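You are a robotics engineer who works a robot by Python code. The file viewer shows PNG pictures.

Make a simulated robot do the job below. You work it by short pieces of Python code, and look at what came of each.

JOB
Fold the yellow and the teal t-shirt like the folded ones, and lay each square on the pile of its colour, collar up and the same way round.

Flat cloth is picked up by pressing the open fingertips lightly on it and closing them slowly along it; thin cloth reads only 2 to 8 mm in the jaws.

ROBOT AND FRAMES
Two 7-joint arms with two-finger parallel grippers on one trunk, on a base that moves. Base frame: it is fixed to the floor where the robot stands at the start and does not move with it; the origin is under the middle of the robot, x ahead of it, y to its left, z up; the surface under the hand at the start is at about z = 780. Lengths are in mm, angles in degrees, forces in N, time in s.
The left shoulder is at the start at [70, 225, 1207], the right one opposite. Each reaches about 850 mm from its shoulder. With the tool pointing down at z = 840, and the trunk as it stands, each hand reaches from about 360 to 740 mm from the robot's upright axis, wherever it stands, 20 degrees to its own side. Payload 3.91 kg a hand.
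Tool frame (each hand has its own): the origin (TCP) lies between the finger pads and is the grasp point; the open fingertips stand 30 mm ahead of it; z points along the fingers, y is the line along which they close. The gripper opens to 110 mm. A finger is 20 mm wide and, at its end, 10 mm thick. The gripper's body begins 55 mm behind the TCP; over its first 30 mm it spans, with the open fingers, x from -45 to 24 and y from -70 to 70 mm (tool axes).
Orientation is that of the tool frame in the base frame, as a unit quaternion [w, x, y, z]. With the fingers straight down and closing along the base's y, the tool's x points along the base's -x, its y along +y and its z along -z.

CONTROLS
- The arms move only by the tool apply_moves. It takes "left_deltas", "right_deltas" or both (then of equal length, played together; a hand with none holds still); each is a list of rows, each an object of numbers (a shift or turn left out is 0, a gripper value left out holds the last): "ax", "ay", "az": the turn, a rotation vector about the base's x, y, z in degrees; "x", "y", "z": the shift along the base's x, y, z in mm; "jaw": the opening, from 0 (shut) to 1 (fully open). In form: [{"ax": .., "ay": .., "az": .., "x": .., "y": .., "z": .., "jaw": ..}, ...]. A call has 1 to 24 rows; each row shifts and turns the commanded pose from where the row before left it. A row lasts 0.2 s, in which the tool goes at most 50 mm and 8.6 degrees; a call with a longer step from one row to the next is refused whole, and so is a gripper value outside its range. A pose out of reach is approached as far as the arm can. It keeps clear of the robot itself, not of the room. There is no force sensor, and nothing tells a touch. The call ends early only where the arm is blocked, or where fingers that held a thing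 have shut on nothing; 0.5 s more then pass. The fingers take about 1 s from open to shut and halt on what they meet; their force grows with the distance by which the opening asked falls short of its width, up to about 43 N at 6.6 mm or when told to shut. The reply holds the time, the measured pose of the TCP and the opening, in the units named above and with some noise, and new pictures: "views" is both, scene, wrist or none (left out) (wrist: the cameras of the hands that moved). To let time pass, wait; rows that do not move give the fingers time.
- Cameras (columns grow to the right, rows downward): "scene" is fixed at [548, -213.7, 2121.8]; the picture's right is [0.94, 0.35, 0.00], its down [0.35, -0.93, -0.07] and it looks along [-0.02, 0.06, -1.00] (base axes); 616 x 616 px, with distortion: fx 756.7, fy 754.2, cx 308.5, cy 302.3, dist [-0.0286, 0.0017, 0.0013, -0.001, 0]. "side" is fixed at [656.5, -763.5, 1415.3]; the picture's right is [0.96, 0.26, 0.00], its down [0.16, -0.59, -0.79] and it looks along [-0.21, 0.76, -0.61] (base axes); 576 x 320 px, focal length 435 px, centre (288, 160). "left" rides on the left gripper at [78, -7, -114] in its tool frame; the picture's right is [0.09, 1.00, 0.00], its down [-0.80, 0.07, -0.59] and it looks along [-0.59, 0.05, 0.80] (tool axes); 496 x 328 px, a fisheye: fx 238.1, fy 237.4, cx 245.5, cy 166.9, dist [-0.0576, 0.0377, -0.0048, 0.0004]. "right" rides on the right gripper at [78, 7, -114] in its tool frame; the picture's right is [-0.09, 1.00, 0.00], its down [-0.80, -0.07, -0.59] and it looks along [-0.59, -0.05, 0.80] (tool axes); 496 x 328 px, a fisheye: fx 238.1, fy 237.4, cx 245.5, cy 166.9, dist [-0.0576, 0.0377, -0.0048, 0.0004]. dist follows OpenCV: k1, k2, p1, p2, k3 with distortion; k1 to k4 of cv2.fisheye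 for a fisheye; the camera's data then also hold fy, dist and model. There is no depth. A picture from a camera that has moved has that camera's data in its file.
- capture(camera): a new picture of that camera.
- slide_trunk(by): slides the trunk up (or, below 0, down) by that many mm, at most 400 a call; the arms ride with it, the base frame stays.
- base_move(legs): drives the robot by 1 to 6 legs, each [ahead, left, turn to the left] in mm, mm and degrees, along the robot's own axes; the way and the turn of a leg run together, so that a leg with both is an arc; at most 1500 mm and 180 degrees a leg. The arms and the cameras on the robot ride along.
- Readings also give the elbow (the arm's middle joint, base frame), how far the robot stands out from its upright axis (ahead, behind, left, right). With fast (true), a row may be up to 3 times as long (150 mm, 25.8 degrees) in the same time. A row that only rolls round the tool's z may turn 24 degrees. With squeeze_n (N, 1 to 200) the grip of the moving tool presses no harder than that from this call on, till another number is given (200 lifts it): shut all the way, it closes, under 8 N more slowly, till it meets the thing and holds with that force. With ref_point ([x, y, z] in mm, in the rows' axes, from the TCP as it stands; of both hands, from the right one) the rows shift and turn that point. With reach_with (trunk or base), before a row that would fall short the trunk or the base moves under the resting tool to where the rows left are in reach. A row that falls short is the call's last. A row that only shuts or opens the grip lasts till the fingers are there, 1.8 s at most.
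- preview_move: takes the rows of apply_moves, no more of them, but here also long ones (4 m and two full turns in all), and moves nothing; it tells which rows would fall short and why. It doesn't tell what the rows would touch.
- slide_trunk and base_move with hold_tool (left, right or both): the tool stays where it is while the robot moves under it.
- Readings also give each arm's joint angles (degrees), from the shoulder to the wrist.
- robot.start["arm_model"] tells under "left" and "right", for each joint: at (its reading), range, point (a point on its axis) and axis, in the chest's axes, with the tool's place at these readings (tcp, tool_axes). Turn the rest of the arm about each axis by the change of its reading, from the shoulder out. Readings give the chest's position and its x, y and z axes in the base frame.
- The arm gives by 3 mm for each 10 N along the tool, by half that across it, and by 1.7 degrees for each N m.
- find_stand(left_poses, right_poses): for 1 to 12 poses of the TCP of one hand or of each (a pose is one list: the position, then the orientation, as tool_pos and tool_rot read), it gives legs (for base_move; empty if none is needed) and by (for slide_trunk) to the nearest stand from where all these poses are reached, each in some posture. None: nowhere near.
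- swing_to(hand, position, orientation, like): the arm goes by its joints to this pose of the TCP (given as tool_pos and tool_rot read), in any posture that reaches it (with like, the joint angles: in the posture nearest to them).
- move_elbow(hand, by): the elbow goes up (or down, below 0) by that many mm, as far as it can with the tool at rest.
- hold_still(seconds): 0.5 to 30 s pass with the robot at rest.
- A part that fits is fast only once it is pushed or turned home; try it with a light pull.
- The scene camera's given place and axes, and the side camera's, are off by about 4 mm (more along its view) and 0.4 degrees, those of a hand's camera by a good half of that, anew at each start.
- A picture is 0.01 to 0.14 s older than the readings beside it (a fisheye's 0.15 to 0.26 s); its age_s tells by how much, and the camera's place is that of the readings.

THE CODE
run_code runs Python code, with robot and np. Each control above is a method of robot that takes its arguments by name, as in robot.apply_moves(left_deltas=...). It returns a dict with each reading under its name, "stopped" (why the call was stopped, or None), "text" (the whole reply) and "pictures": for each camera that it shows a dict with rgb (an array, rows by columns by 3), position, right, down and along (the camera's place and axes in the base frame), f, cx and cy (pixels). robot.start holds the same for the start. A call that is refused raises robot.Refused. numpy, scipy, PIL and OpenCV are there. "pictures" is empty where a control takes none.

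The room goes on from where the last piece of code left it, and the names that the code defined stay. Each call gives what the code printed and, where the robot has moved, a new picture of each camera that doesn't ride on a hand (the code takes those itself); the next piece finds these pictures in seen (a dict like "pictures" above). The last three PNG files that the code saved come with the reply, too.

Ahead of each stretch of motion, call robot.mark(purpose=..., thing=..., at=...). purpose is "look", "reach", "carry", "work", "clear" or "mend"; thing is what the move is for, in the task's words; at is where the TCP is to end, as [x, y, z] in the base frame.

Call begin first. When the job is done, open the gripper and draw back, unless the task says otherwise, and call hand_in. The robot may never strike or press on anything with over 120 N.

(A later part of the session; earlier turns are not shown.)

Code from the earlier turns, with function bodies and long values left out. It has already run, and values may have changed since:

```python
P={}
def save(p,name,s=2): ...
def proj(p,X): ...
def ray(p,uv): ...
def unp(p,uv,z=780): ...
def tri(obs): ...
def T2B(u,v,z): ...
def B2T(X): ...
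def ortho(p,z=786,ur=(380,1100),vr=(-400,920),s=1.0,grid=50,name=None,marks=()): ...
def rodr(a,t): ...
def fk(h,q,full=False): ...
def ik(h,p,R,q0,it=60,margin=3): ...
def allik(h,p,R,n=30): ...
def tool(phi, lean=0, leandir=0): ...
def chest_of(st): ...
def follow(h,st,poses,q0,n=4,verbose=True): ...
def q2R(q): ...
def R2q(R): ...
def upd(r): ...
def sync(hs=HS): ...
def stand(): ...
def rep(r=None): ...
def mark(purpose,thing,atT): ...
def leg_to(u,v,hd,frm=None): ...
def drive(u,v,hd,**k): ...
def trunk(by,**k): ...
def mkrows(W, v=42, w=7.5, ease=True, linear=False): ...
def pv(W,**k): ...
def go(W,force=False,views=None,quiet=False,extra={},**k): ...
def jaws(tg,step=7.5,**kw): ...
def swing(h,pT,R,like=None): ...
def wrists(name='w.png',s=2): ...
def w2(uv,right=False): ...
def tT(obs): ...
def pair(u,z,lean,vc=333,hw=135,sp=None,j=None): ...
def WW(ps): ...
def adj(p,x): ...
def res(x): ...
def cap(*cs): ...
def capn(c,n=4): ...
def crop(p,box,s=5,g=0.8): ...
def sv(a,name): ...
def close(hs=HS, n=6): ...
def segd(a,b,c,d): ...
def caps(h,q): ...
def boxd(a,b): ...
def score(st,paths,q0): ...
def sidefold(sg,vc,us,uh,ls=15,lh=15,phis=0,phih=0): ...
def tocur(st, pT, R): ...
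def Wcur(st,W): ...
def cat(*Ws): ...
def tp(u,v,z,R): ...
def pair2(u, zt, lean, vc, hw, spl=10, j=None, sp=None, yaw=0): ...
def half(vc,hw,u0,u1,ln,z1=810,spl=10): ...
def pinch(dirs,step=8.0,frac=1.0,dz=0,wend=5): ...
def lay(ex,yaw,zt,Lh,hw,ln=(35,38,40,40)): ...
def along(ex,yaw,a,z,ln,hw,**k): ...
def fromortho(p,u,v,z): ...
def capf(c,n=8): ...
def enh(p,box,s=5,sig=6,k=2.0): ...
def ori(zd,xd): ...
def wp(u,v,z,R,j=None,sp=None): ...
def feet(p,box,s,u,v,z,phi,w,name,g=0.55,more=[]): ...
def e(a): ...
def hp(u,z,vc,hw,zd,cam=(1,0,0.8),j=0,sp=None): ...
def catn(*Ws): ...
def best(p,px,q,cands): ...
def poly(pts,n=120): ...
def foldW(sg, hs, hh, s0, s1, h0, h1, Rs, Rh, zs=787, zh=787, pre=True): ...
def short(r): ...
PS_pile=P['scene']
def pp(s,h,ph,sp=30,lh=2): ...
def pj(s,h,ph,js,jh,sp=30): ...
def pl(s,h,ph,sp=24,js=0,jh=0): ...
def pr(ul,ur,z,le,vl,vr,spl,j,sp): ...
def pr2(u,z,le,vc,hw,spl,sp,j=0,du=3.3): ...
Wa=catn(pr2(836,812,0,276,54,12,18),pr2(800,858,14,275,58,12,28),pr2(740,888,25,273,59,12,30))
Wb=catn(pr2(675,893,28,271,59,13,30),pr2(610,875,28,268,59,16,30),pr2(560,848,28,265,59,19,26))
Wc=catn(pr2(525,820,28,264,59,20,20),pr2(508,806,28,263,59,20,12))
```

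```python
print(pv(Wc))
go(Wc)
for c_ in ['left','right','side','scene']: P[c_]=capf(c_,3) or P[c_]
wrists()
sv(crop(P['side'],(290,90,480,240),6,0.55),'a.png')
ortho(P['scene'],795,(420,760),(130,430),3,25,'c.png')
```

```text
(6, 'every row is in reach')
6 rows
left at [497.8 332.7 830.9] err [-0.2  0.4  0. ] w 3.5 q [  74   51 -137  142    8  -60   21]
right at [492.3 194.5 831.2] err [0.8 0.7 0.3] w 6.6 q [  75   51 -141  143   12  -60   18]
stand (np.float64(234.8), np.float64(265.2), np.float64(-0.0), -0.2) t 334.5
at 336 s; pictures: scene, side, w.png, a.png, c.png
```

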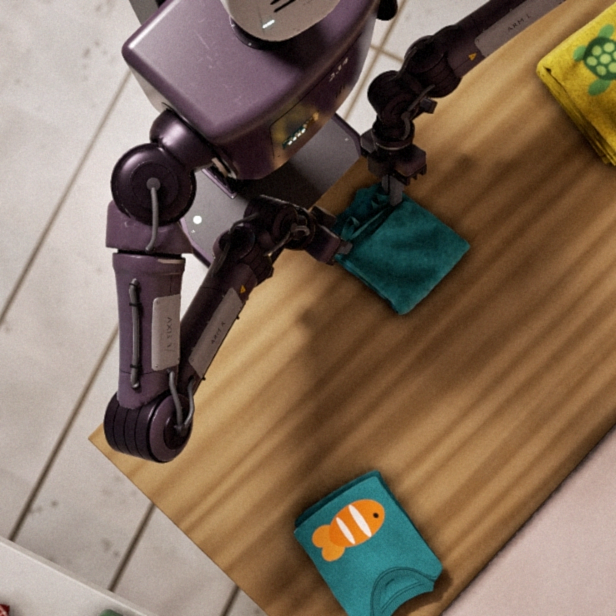

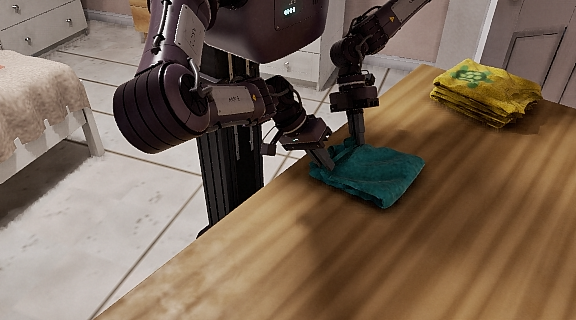

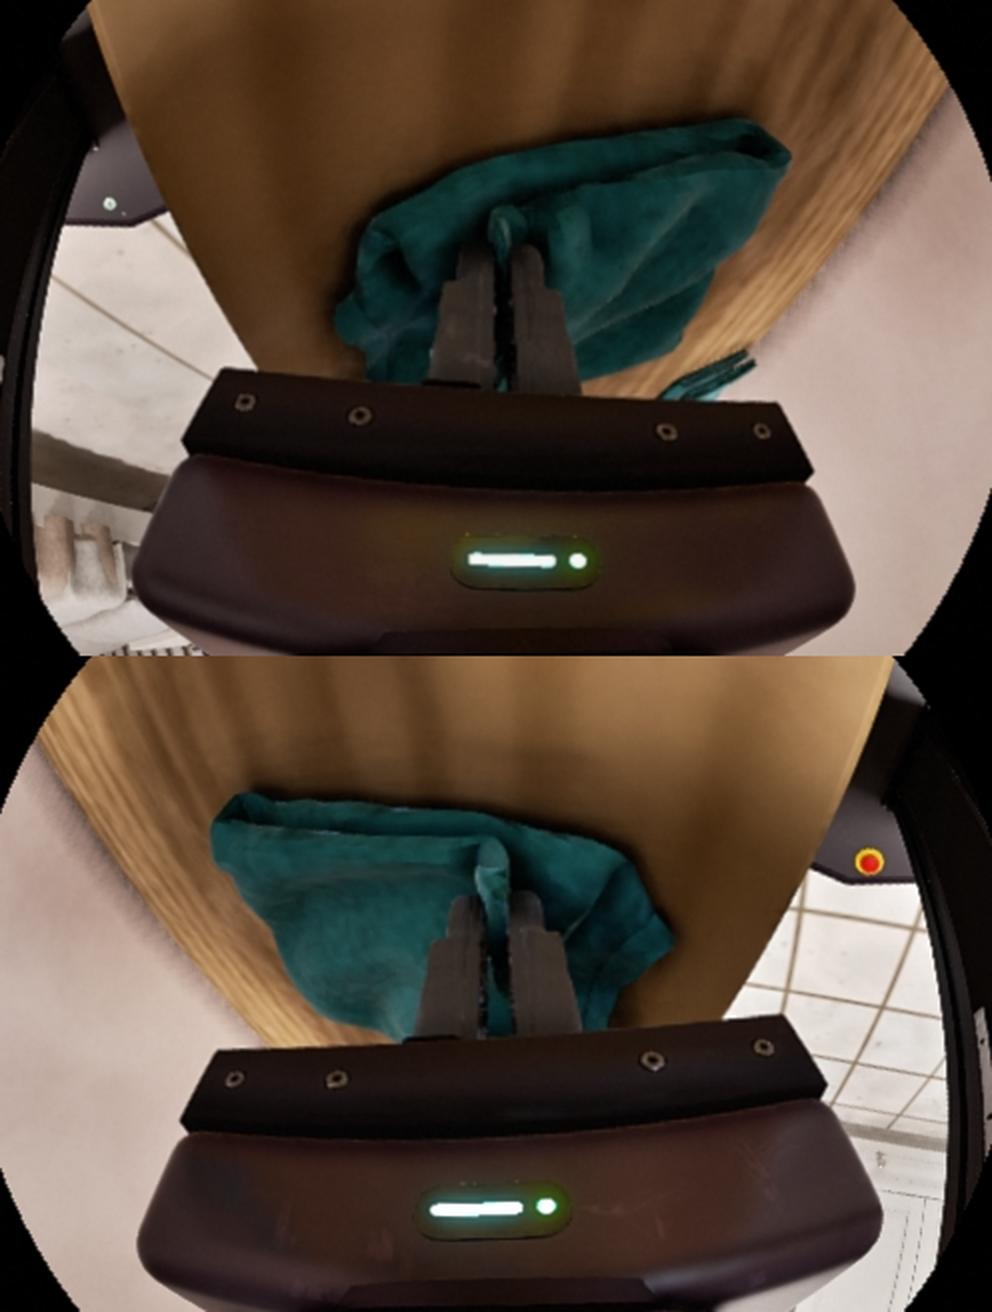

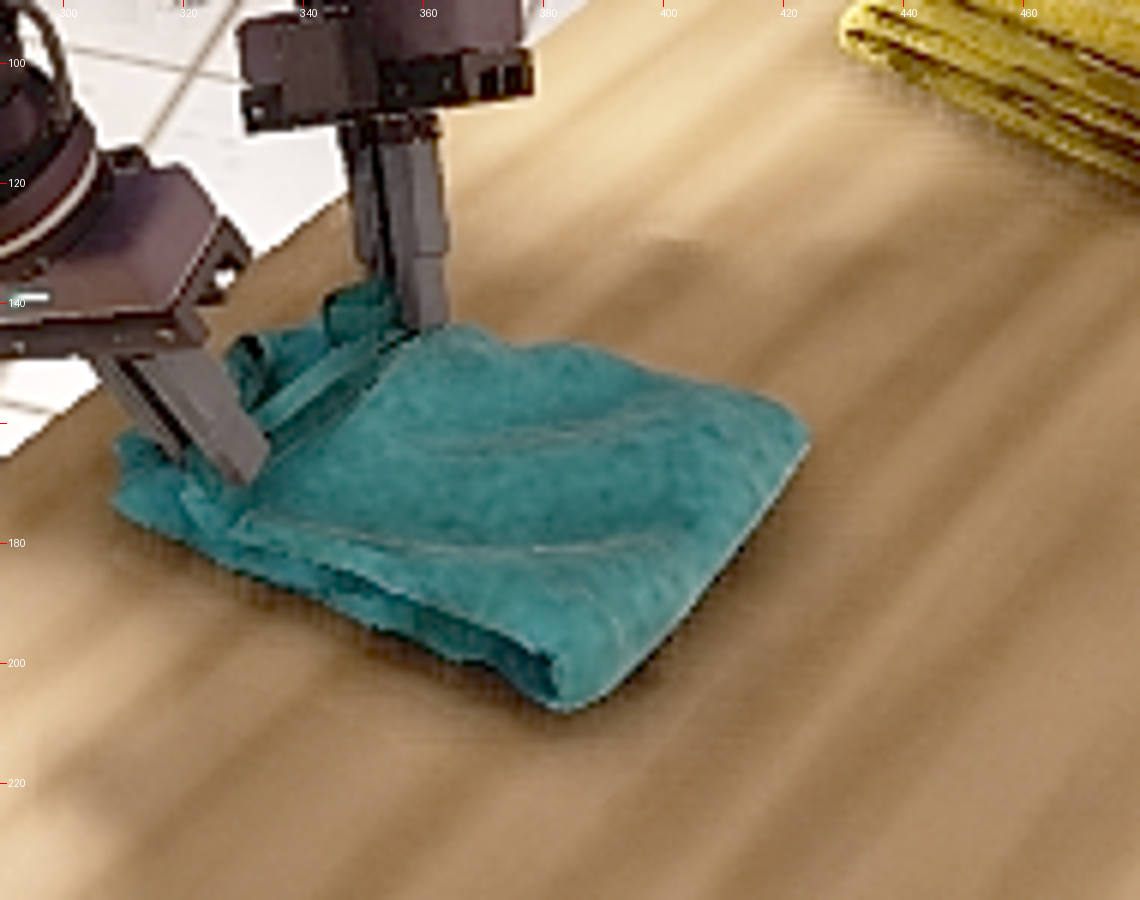

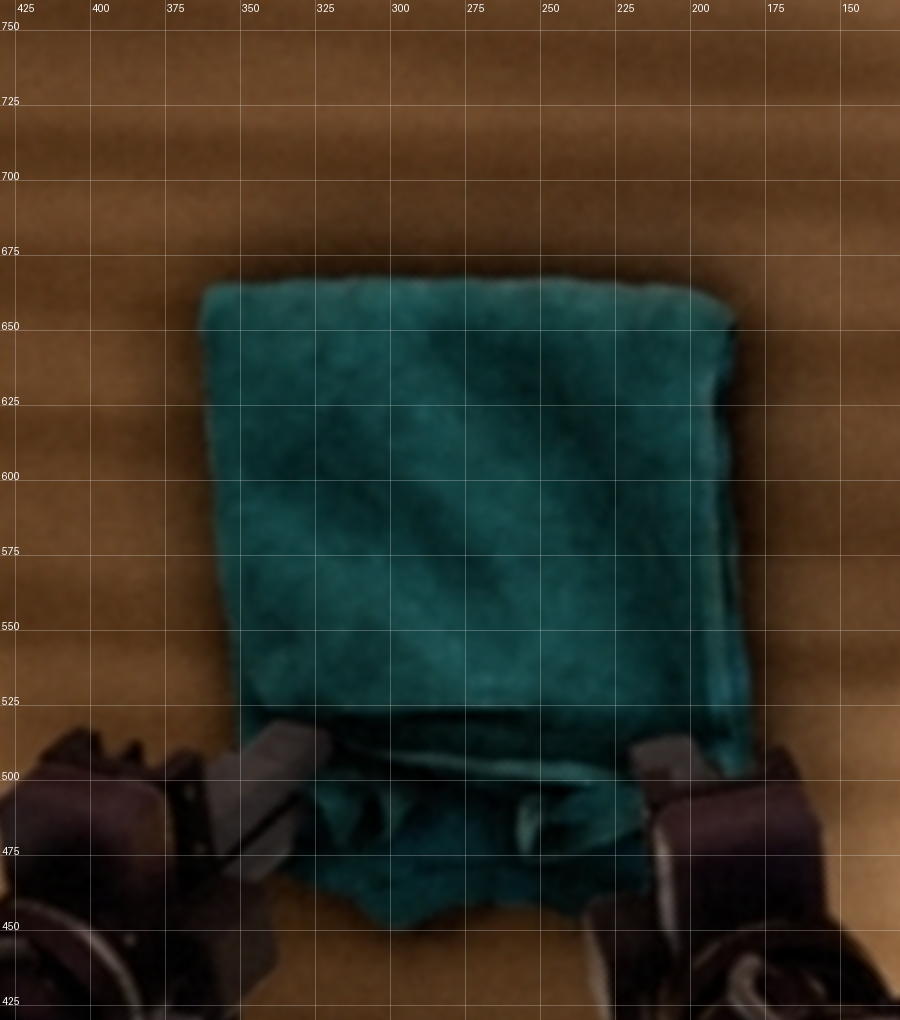

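```python
W=catn(pr2(508,807,26,263,59,20,1.0,20),pr2(494,808,18,263,59,18,10,20),pr2(472,808,6,263,59,15,12,20),pr2(480,850,0,263,62,14,22,14),pr2(520,885,-4,265,64,12,28,10))
print(pv(W))
mark('clear','hem of the teal t-shirt',(520,265,915))
go(W)
for c_ in ['left','right','side','scene']: P[c_]=capf(c_,3) or P[c_]
wrists()
sv(crop(P['side'],(290,90,480,240),6,0.55),'a.png')
ortho(P['scene'],795,(420,760),(130,430),3,25,'c.png')
```

```text
(10, 'every row is in reach')
10 rows
left at [525.5 336.1 913.7] err [ 0.2  0.9 -0.6] w 9.4 q [ 90  42 -99 136 -71  -3  93]
right at [519.4 195.7 914.1] err [ 0.6  0.9 -0.2] w 9.4 q [ 89  41 -97 136 -73  -4  94]
stand (np.float64(234.8), np.float64(265.2), np.float64(-0.0), 0.8) t 343.1
at 343 s; pictures: scene, side, w.png, a.png, c.png
```

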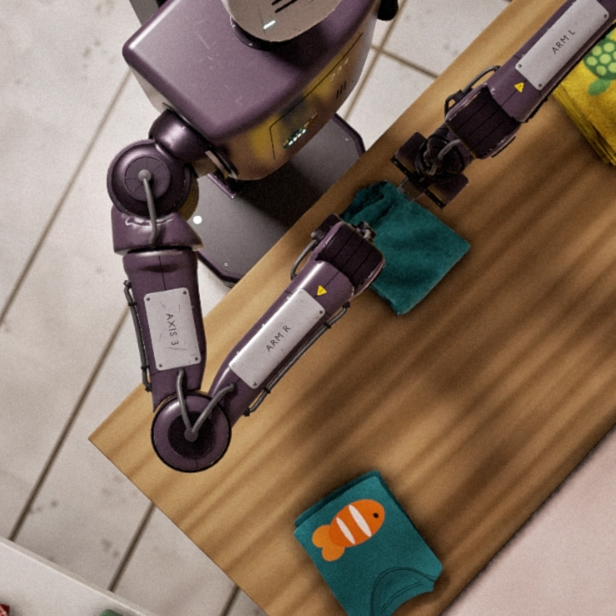

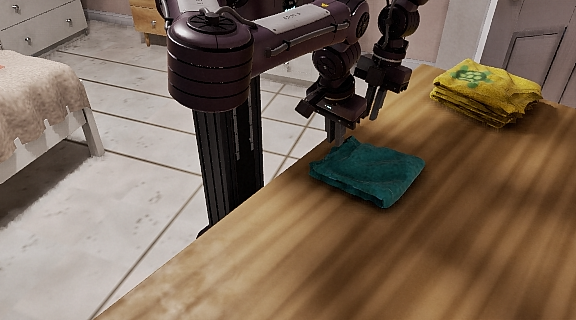

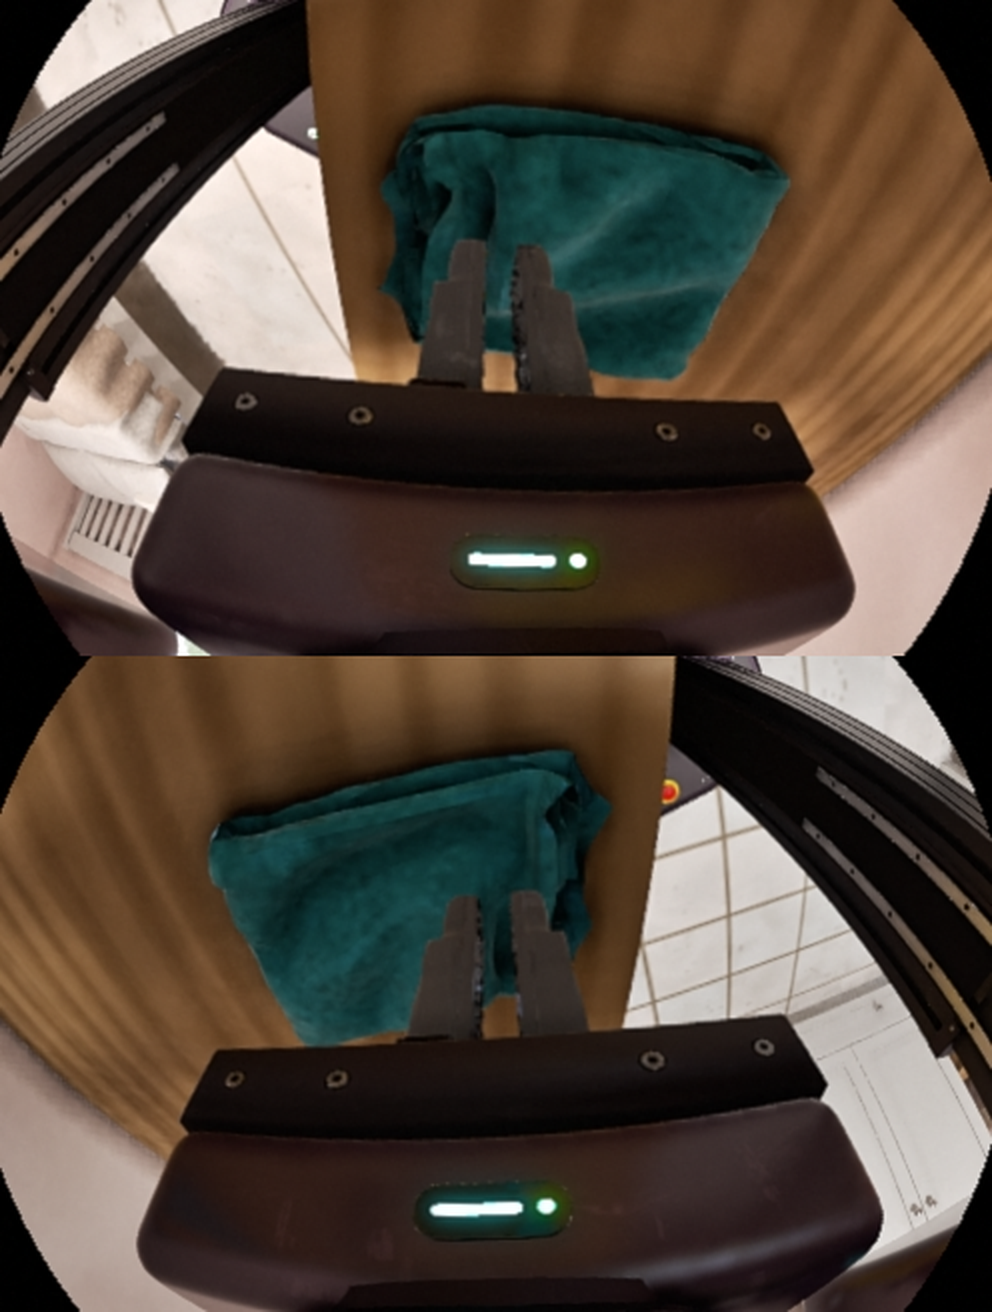

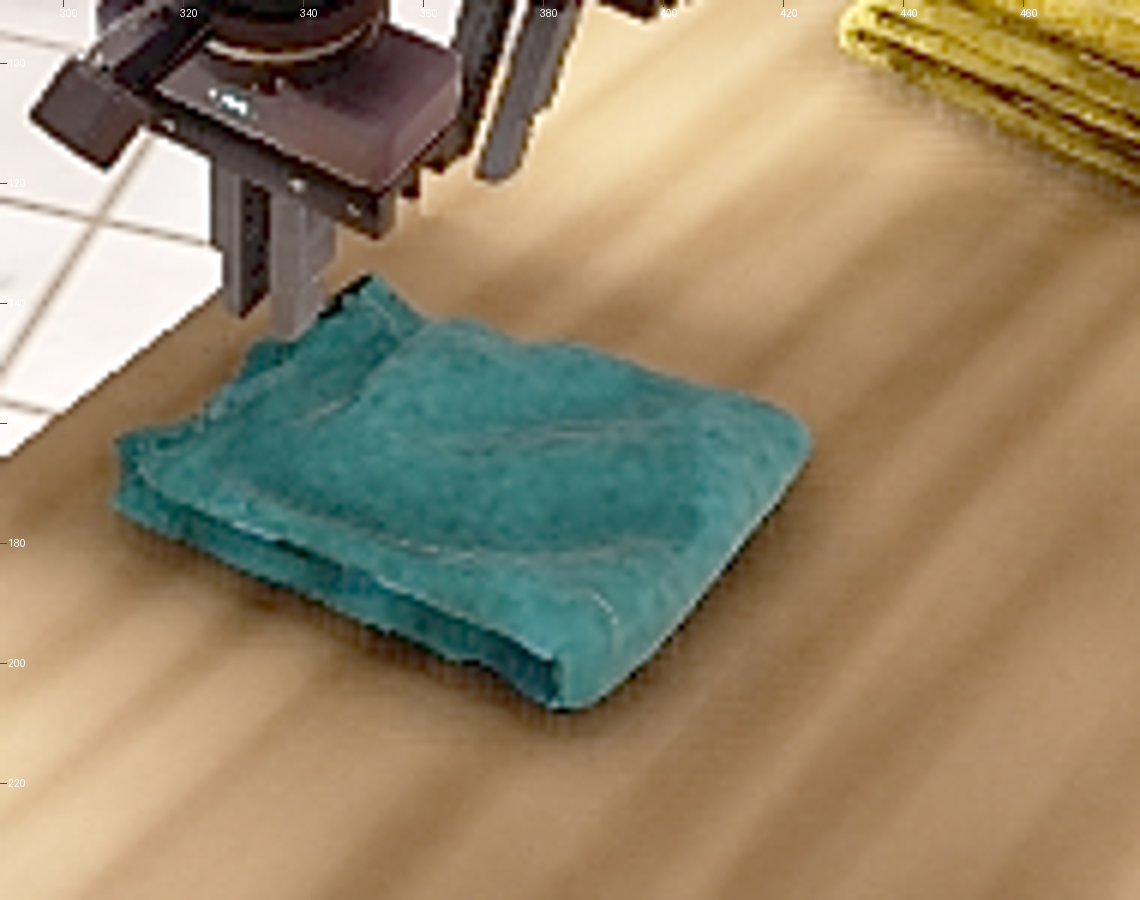

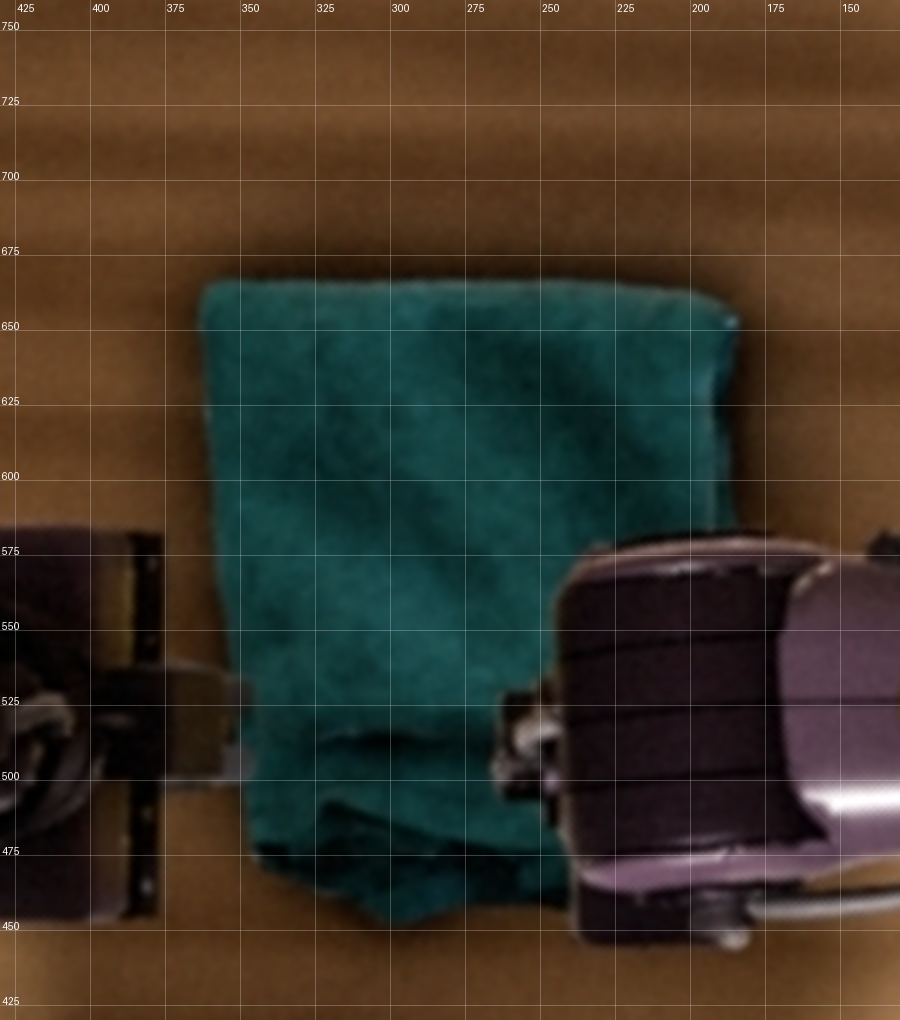

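```python
vc=275.
Wp=WW([pair2(600,880,-7,272,58,12,54,32),pair2(654,838,-9,vc,56,12,54,26)])
Wd=WW([pair2(655,805,-9,vc,56,12,54,16),pair2(655,786,-9,vc,56,12,54,9)])
Wl=WW([pair2(622,815,0,vc,56,12,0,16),pair2(595,880,16,vc-2,56,12,0,26),pair2(590,950,28,vc-3,56,12,0,26),pair2(660,1020,38,vc-3,56,12,0,28)])
print(pv(Wp),short(pv(catn(Wp,Wd,Wl))))
ex0=np.array([797,-131.]); yw=-11
def al(a,z,le,j=0,sp=26,hw=56,lat=0,spl=12,yaw=None):
    y=yw if yaw is None else yaw
    c=ex0+a*e(yw)+lat*e(yw+90)
    return pair2(c[0],z,le,c[1],hw,spl,j,sp,y)
top=806
Wlay=WW([al(120,top+230,44),al(218,top+200,48),al(218,top+185,48),al(190,top+172,48),al(150,top+145,48),al(105,top+105,48),al(62,top+58,48),al(32,top+24,46)])
for st in [(275,-30,-11),(279,-30,-11),(250,-25,-11),(275,-80,-5)]:
    print(st,short(pv(Wcur(st+(1,),Wlay))))
print([B2T(unp(PS_pile,px,780)).round() for px in [(470,575),(520,520),(570,468),(610,427)]])
```

```text
(7, 'every row is in reach') left hand would fall short: row 19, 20 (row 19: joint 4, 5 at its end ; short by 11.0 mm and 2.0 degrees; another posture of the arm reaches the last pose; with reach_with the robot looks for a place from which the rows are in reach)
righ
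(275, -30, -11) every row is in reach
(279, -30, -11) every row is in reach
(250, -25, -11) every row is in reach
(275, -80, -5) every row is in reach
[array([1058.,  -61.,  780.]), array([1058.,   68.,  780.]), array([1062.,  196.,  780.]), array([1065.,  298.,  780.])]
at 343 s; pictures: scene, side
```

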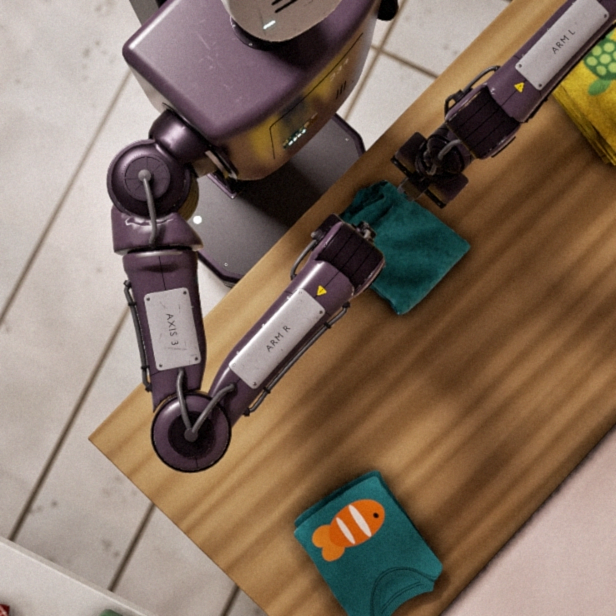

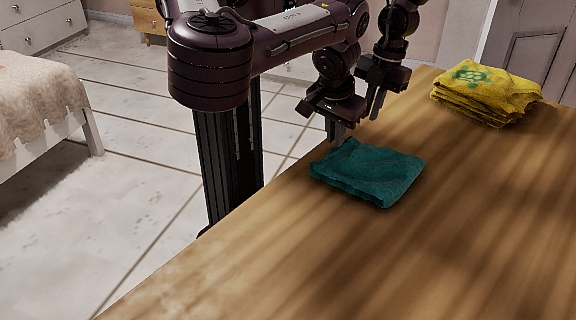

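```python
Wl=WW([pair2(624,815,-3,vc,56,12,0,16),pair2(602,880,8,vc-2,56,12,0,26),pair2(606,950,18,vc-3,56,12,0,26),pair2(690,1030,34,vc-3,56,12,0,28)])
print(short(pv(catn(Wp,Wd,Wl))))
mark('reach','folded teal t-shirt',(655,275,815))
go(Wp)
for c_ in ['left','right']: P[c_]=capf(c_,3) or P[c_]
feet(P['left'],(30,20,400,200),3,655,vc+56,790,90,54,'a.png')
feet(P['right'],(100,20,470,200),3,655,vc-56,790,270,54,'b.png')
```

```text
every row is in reach
7 rows
left at [658.2 338.  865.8] err [-0.4  0.7 -1.2] w 54.2 q [  87   34 -102  102  -69    7   69]
right at [659.  213.4 866.1] err [ 0.4  0.6 -0.9] w 53.8 q [  88   30 -103  100  -68    8   71]
stand (np.float64(234.8), np.float64(265.2), np.float64(-0.0), 1.8) t 345.0
at 345 s; pictures: scene, side, a.png, b.png
```

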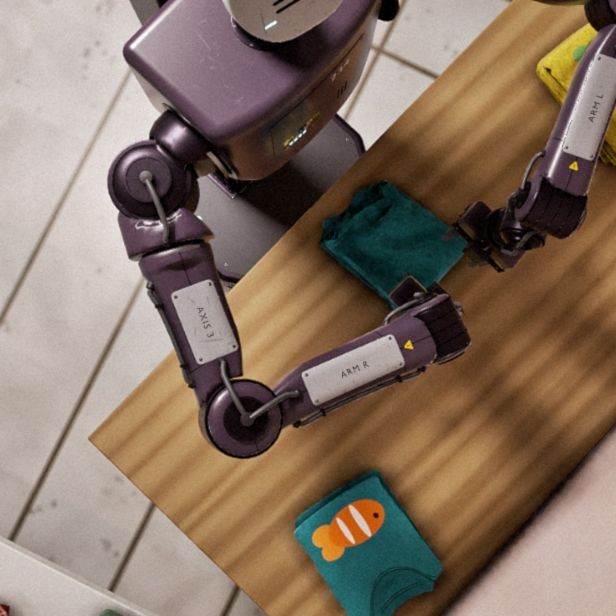

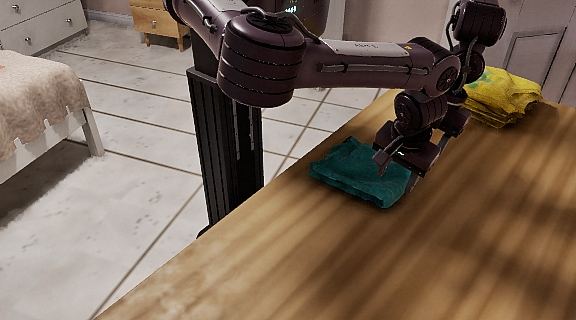

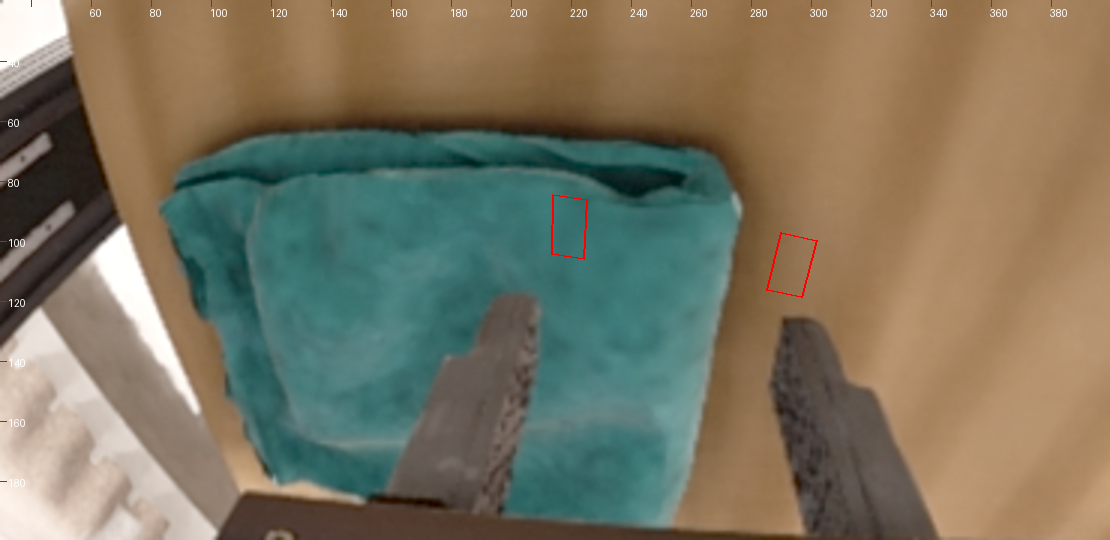

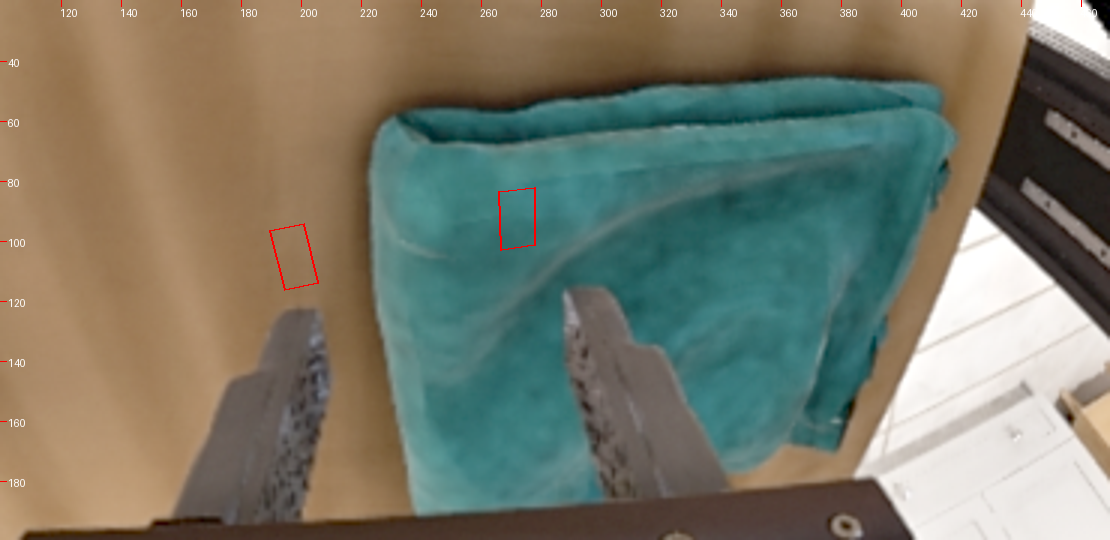

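```python
Wd=catn(pr(653,651,805,-9,330,217,12,54,16),pr(653,651,786,-9,330,217,12,54,9))
go(Wd)
pinch({'left':(-1,0),'right':(-1,0)},dz=1,wend=8)
for c_ in ['left','right','side']: P[c_]=capf(c_,3) or P[c_]
wrists()
```

```text
6 rows
left at [657.  336.8 816.4] err [-0.6  0.5  1.4] w 54.2 q [  82   32 -105   97  -64    3   65]
right at [656.2 211.5 816.4] err [0.6 0.8 1.4] w 53.8 q [  83   28 -107   96  -63    4   68]
stand (np.float64(234.8), np.float64(265.2), np.float64(-0.0), 6.0) t 346.4
left at [636.4 335.8 817.9] err [ 1.8 -0.4  1.9] w 7.4 q [  81   34 -105  102  -64    1   68]
right at [635.1 212.6 817.4] err [2.5 1.8 1.4] w 8.6 q [  82   30 -106  101  -62    2   70]
stand (np.float64(234.9), np.float64(265.3), np.float64(-0.0), 5.8) t 348.3
at 348 s; pictures: scene, side, w.png
```

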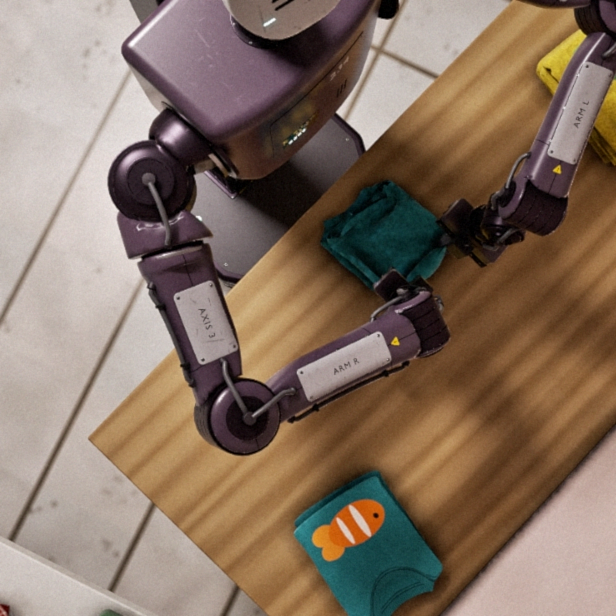

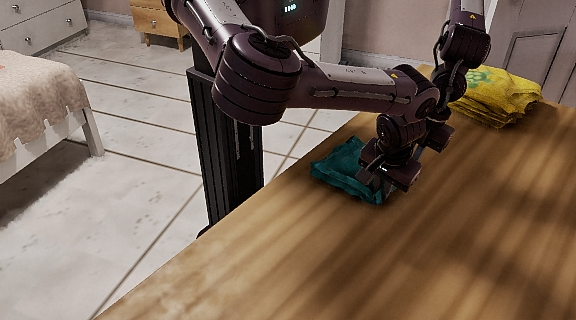

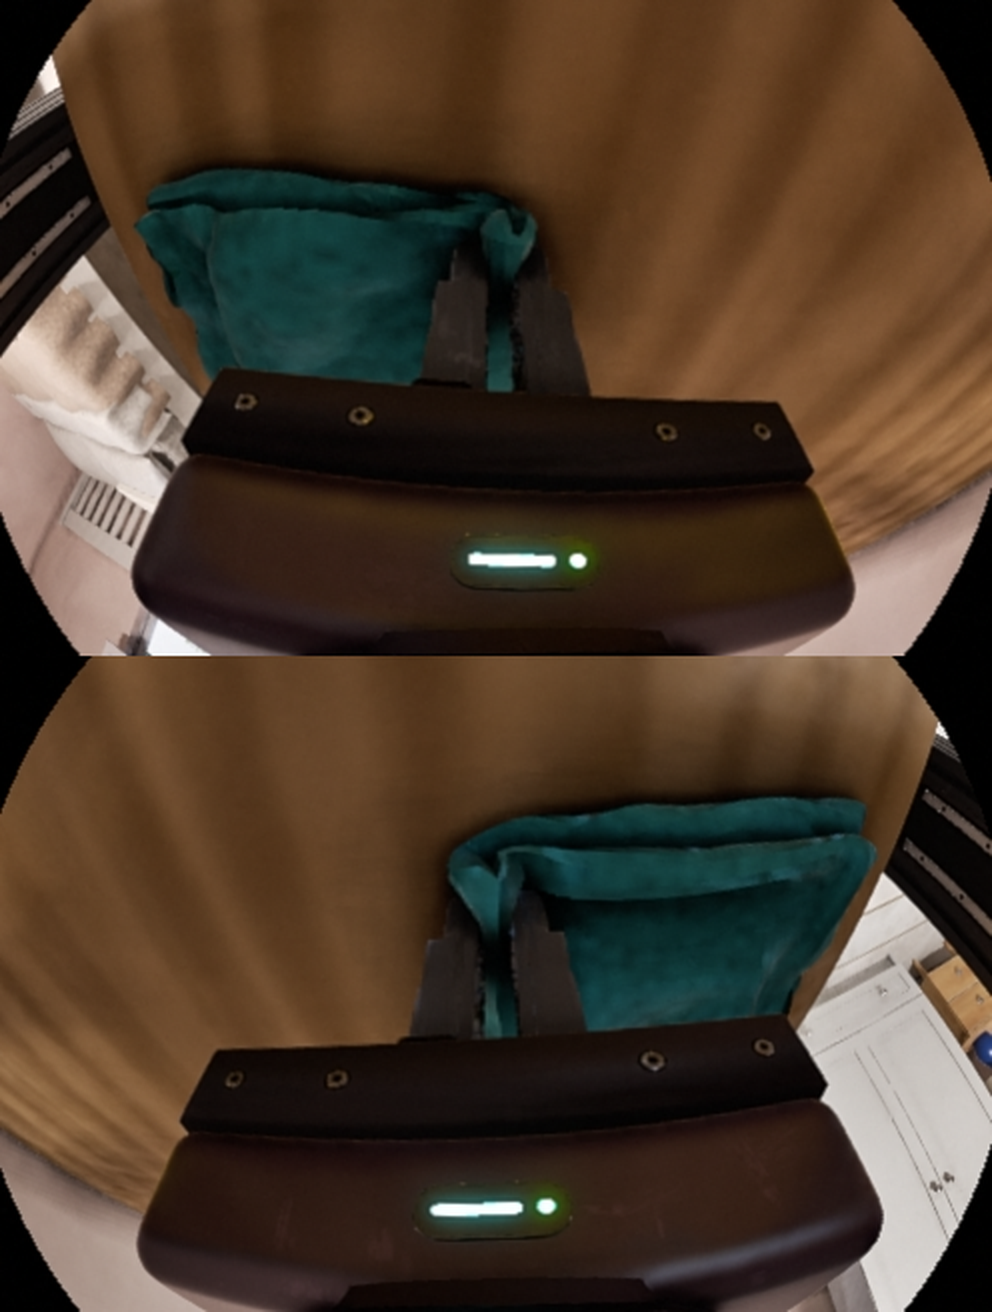

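```python
vc=274.
Wl=WW([pair2(626,815,-3,vc,56,12,0,16),pair2(602,880,8,vc-1,56,12,0,24),pair2(606,950,18,vc-2,56,12,0,24),pair2(690,1040,34,vc-3,56,12,0,26)])
print(pv(Wl))
mark('carry','folded teal t-shirt',(690,271,1065))
go(Wl)
for c_ in ['left','right','side','scene']: P[c_]=capf(c_,3) or P[c_]
wrists()
sv(crop(P['side'],(340,20,520,220),5,0.55),'a.png')
```

```text
(14, 'every row is in reach')
14 rows
left at [ 673.6  333.4 1063.2] err [ 0.   0.2 -1.1] w 7.0 q [ 118   41 -100  134  -71  -14   90]
right at [ 673.9  209.4 1063.3] err [ 0.3  0.7 -1. ] w 8.2 q [116  38 -99 133 -72 -14  92]
stand (np.float64(234.8), np.float64(265.2), np.float64(-0.0), 5.9) t 351.7
at 353 s; pictures: scene, side, w.png, a.png
```

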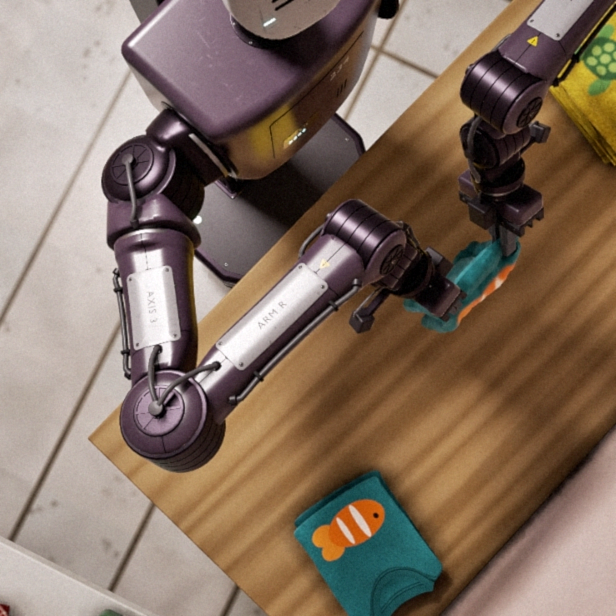

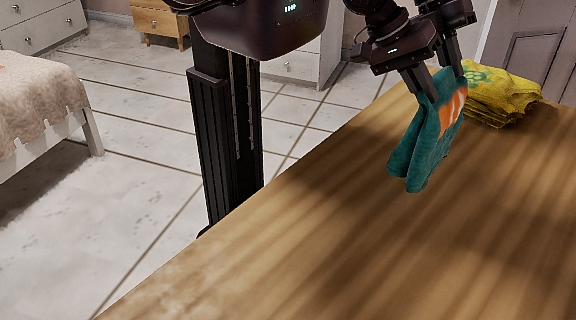

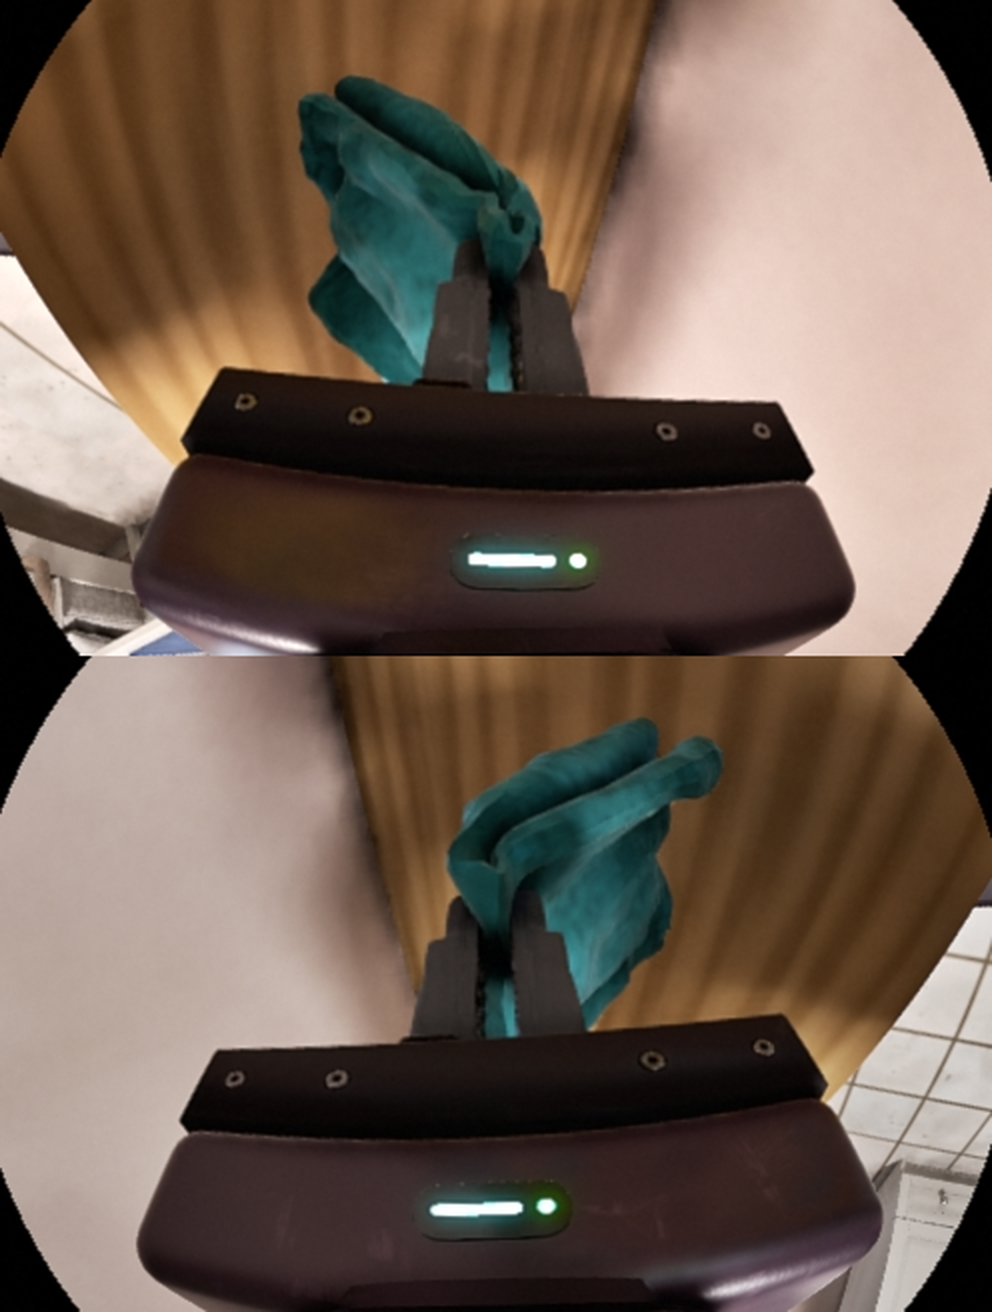

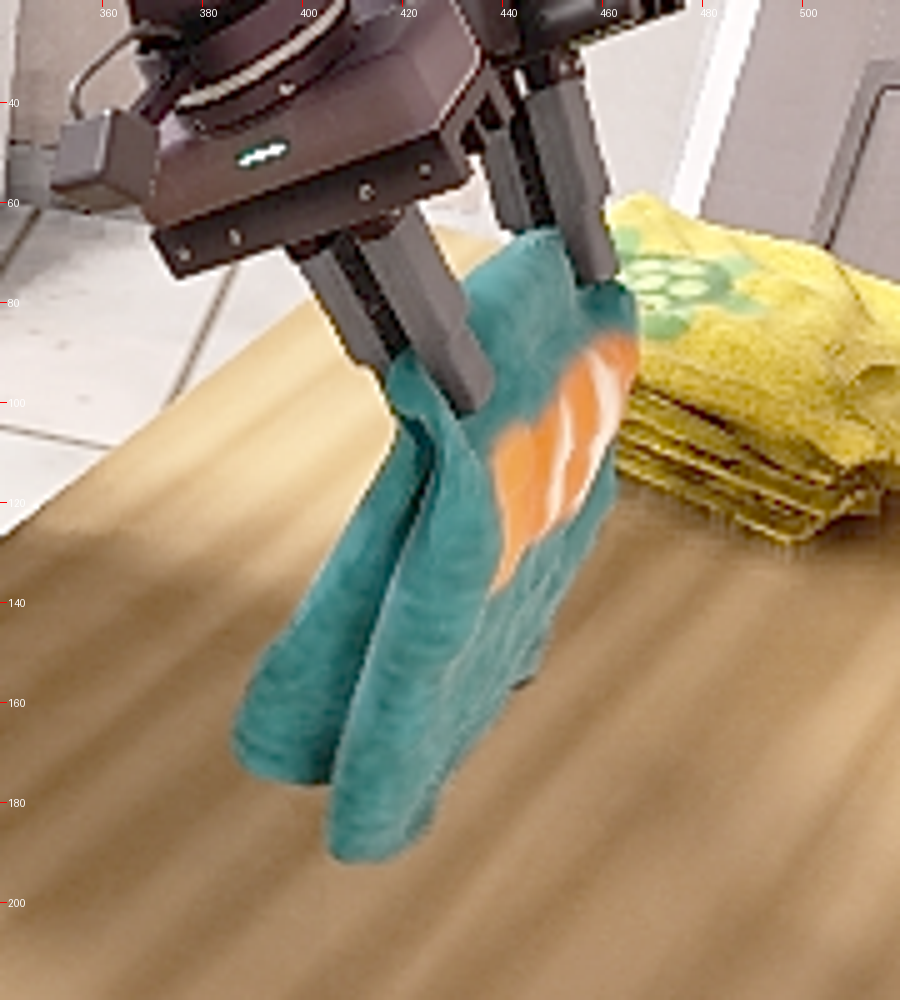

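```python
print('Rsh',tT([(P['side'],(408,191)),(P['right'],(321,32))]))
print('Rhem',tT([(P['side'],(389,174)),(P['right'],(355,44))]))
print('Lsh',tT([(P['side'],(447,152)),(P['left'],(173,40))]))
print('Ltip',tT([(P['side'],(443,157)),(P['left'],(173,40))]))
mark('carry','folded teal t-shirt',(830,-137,830))
drive(272,-30,-11)
for c_ in ['left','right','side','scene']: P[c_]=capf(c_,3) or P[c_]
wrists()
```

```text
Rsh (array([696.3, 189.9, 855.7]), [array([ 0., -0.]), array([ 0., -0.])])
Rhem (array([651.2, 190.6, 874.3]), [array([-0.5,  0.1]), array([-0.8,  0.3])])
Lsh (array([703.2, 346.7, 860.7]), [array([-2.6, -0.1]), array([ 3.9, -1.9])])
Ltip (array([702.9, 342.1, 849.7]), [array([-0.7, -0.1]), array([ 1.1, -0.5])])
left at [ 716.9  -44.1 1062.9] err [0. 0. 0.] w 7.0 q [ 118   41 -100  134  -71  -14   90]
right at [ 693.7 -166.2 1062.8] err [0. 0. 0.] w 8.2 q [116  38 -99 133 -72 -14  92]
stand (np.float64(274.4), np.float64(-29.7), np.float64(-11.3), 5.9) t 355.8
at 357 s; pictures: scene, side, w.png
```

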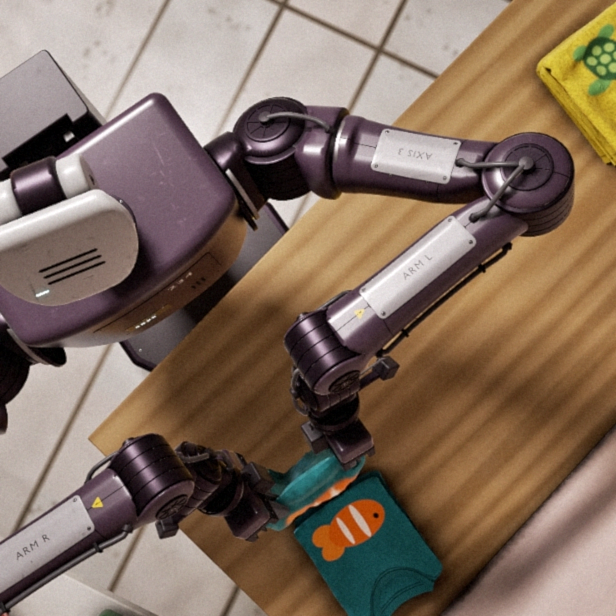

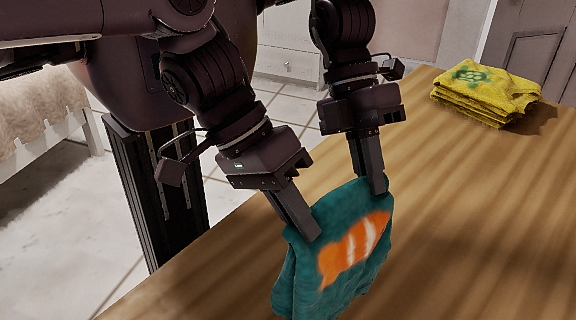

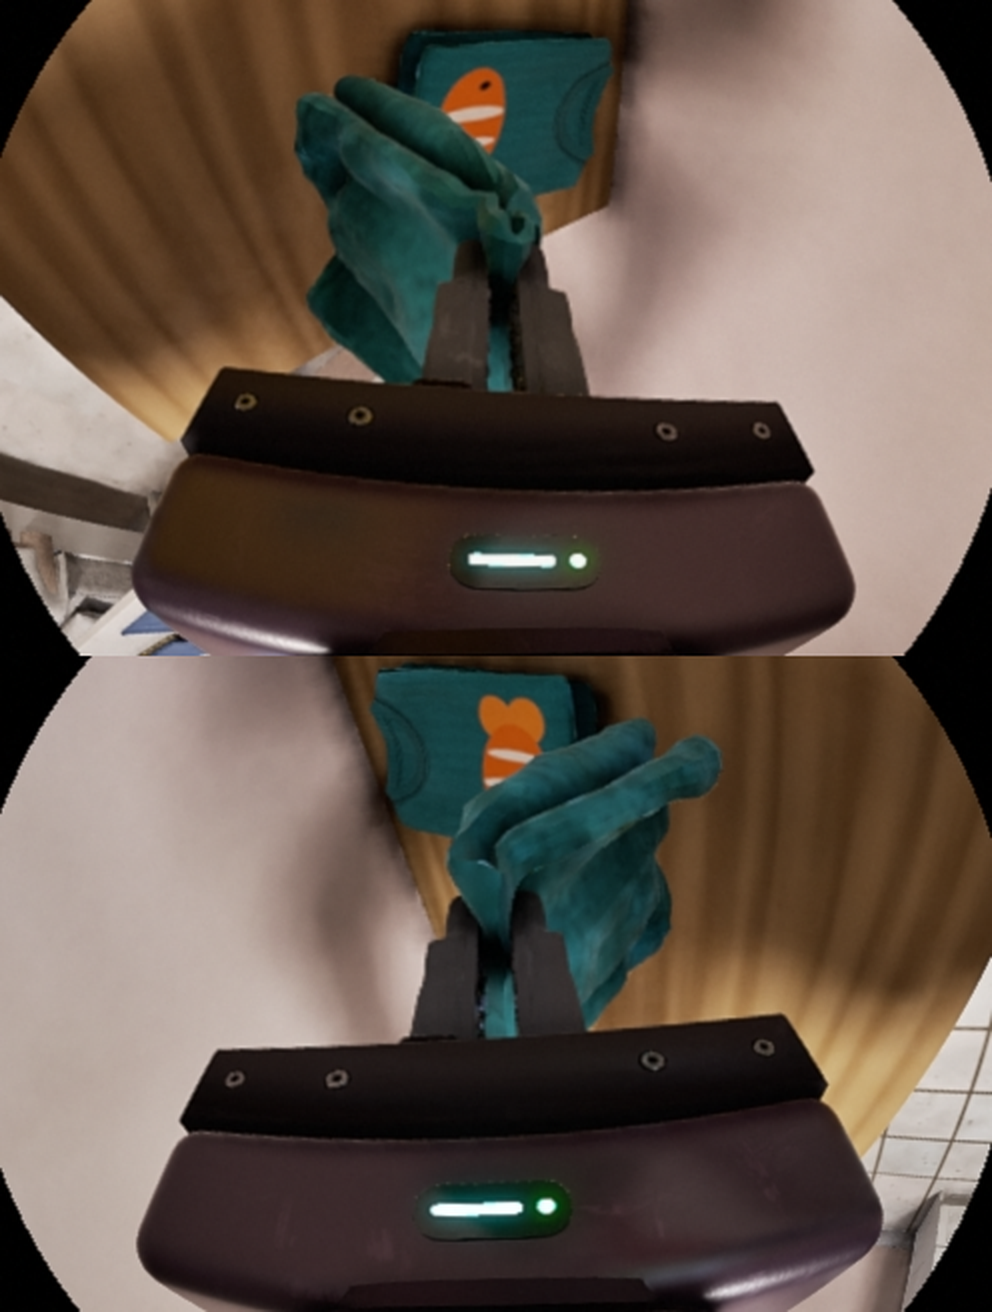

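```python
for c_ in ['left','right']: P[c_]=capf(c_,8) or P[c_]
sv(crop(P['left'],(190,5,325,125),8,0.6),'a.png')
sv(crop(P['right'],(170,0,310,110),8,0.6),'b.png')
PLp,PRp=P['left'],P['right']
```

```text
at 357 s; pictures: a.png, b.png
```

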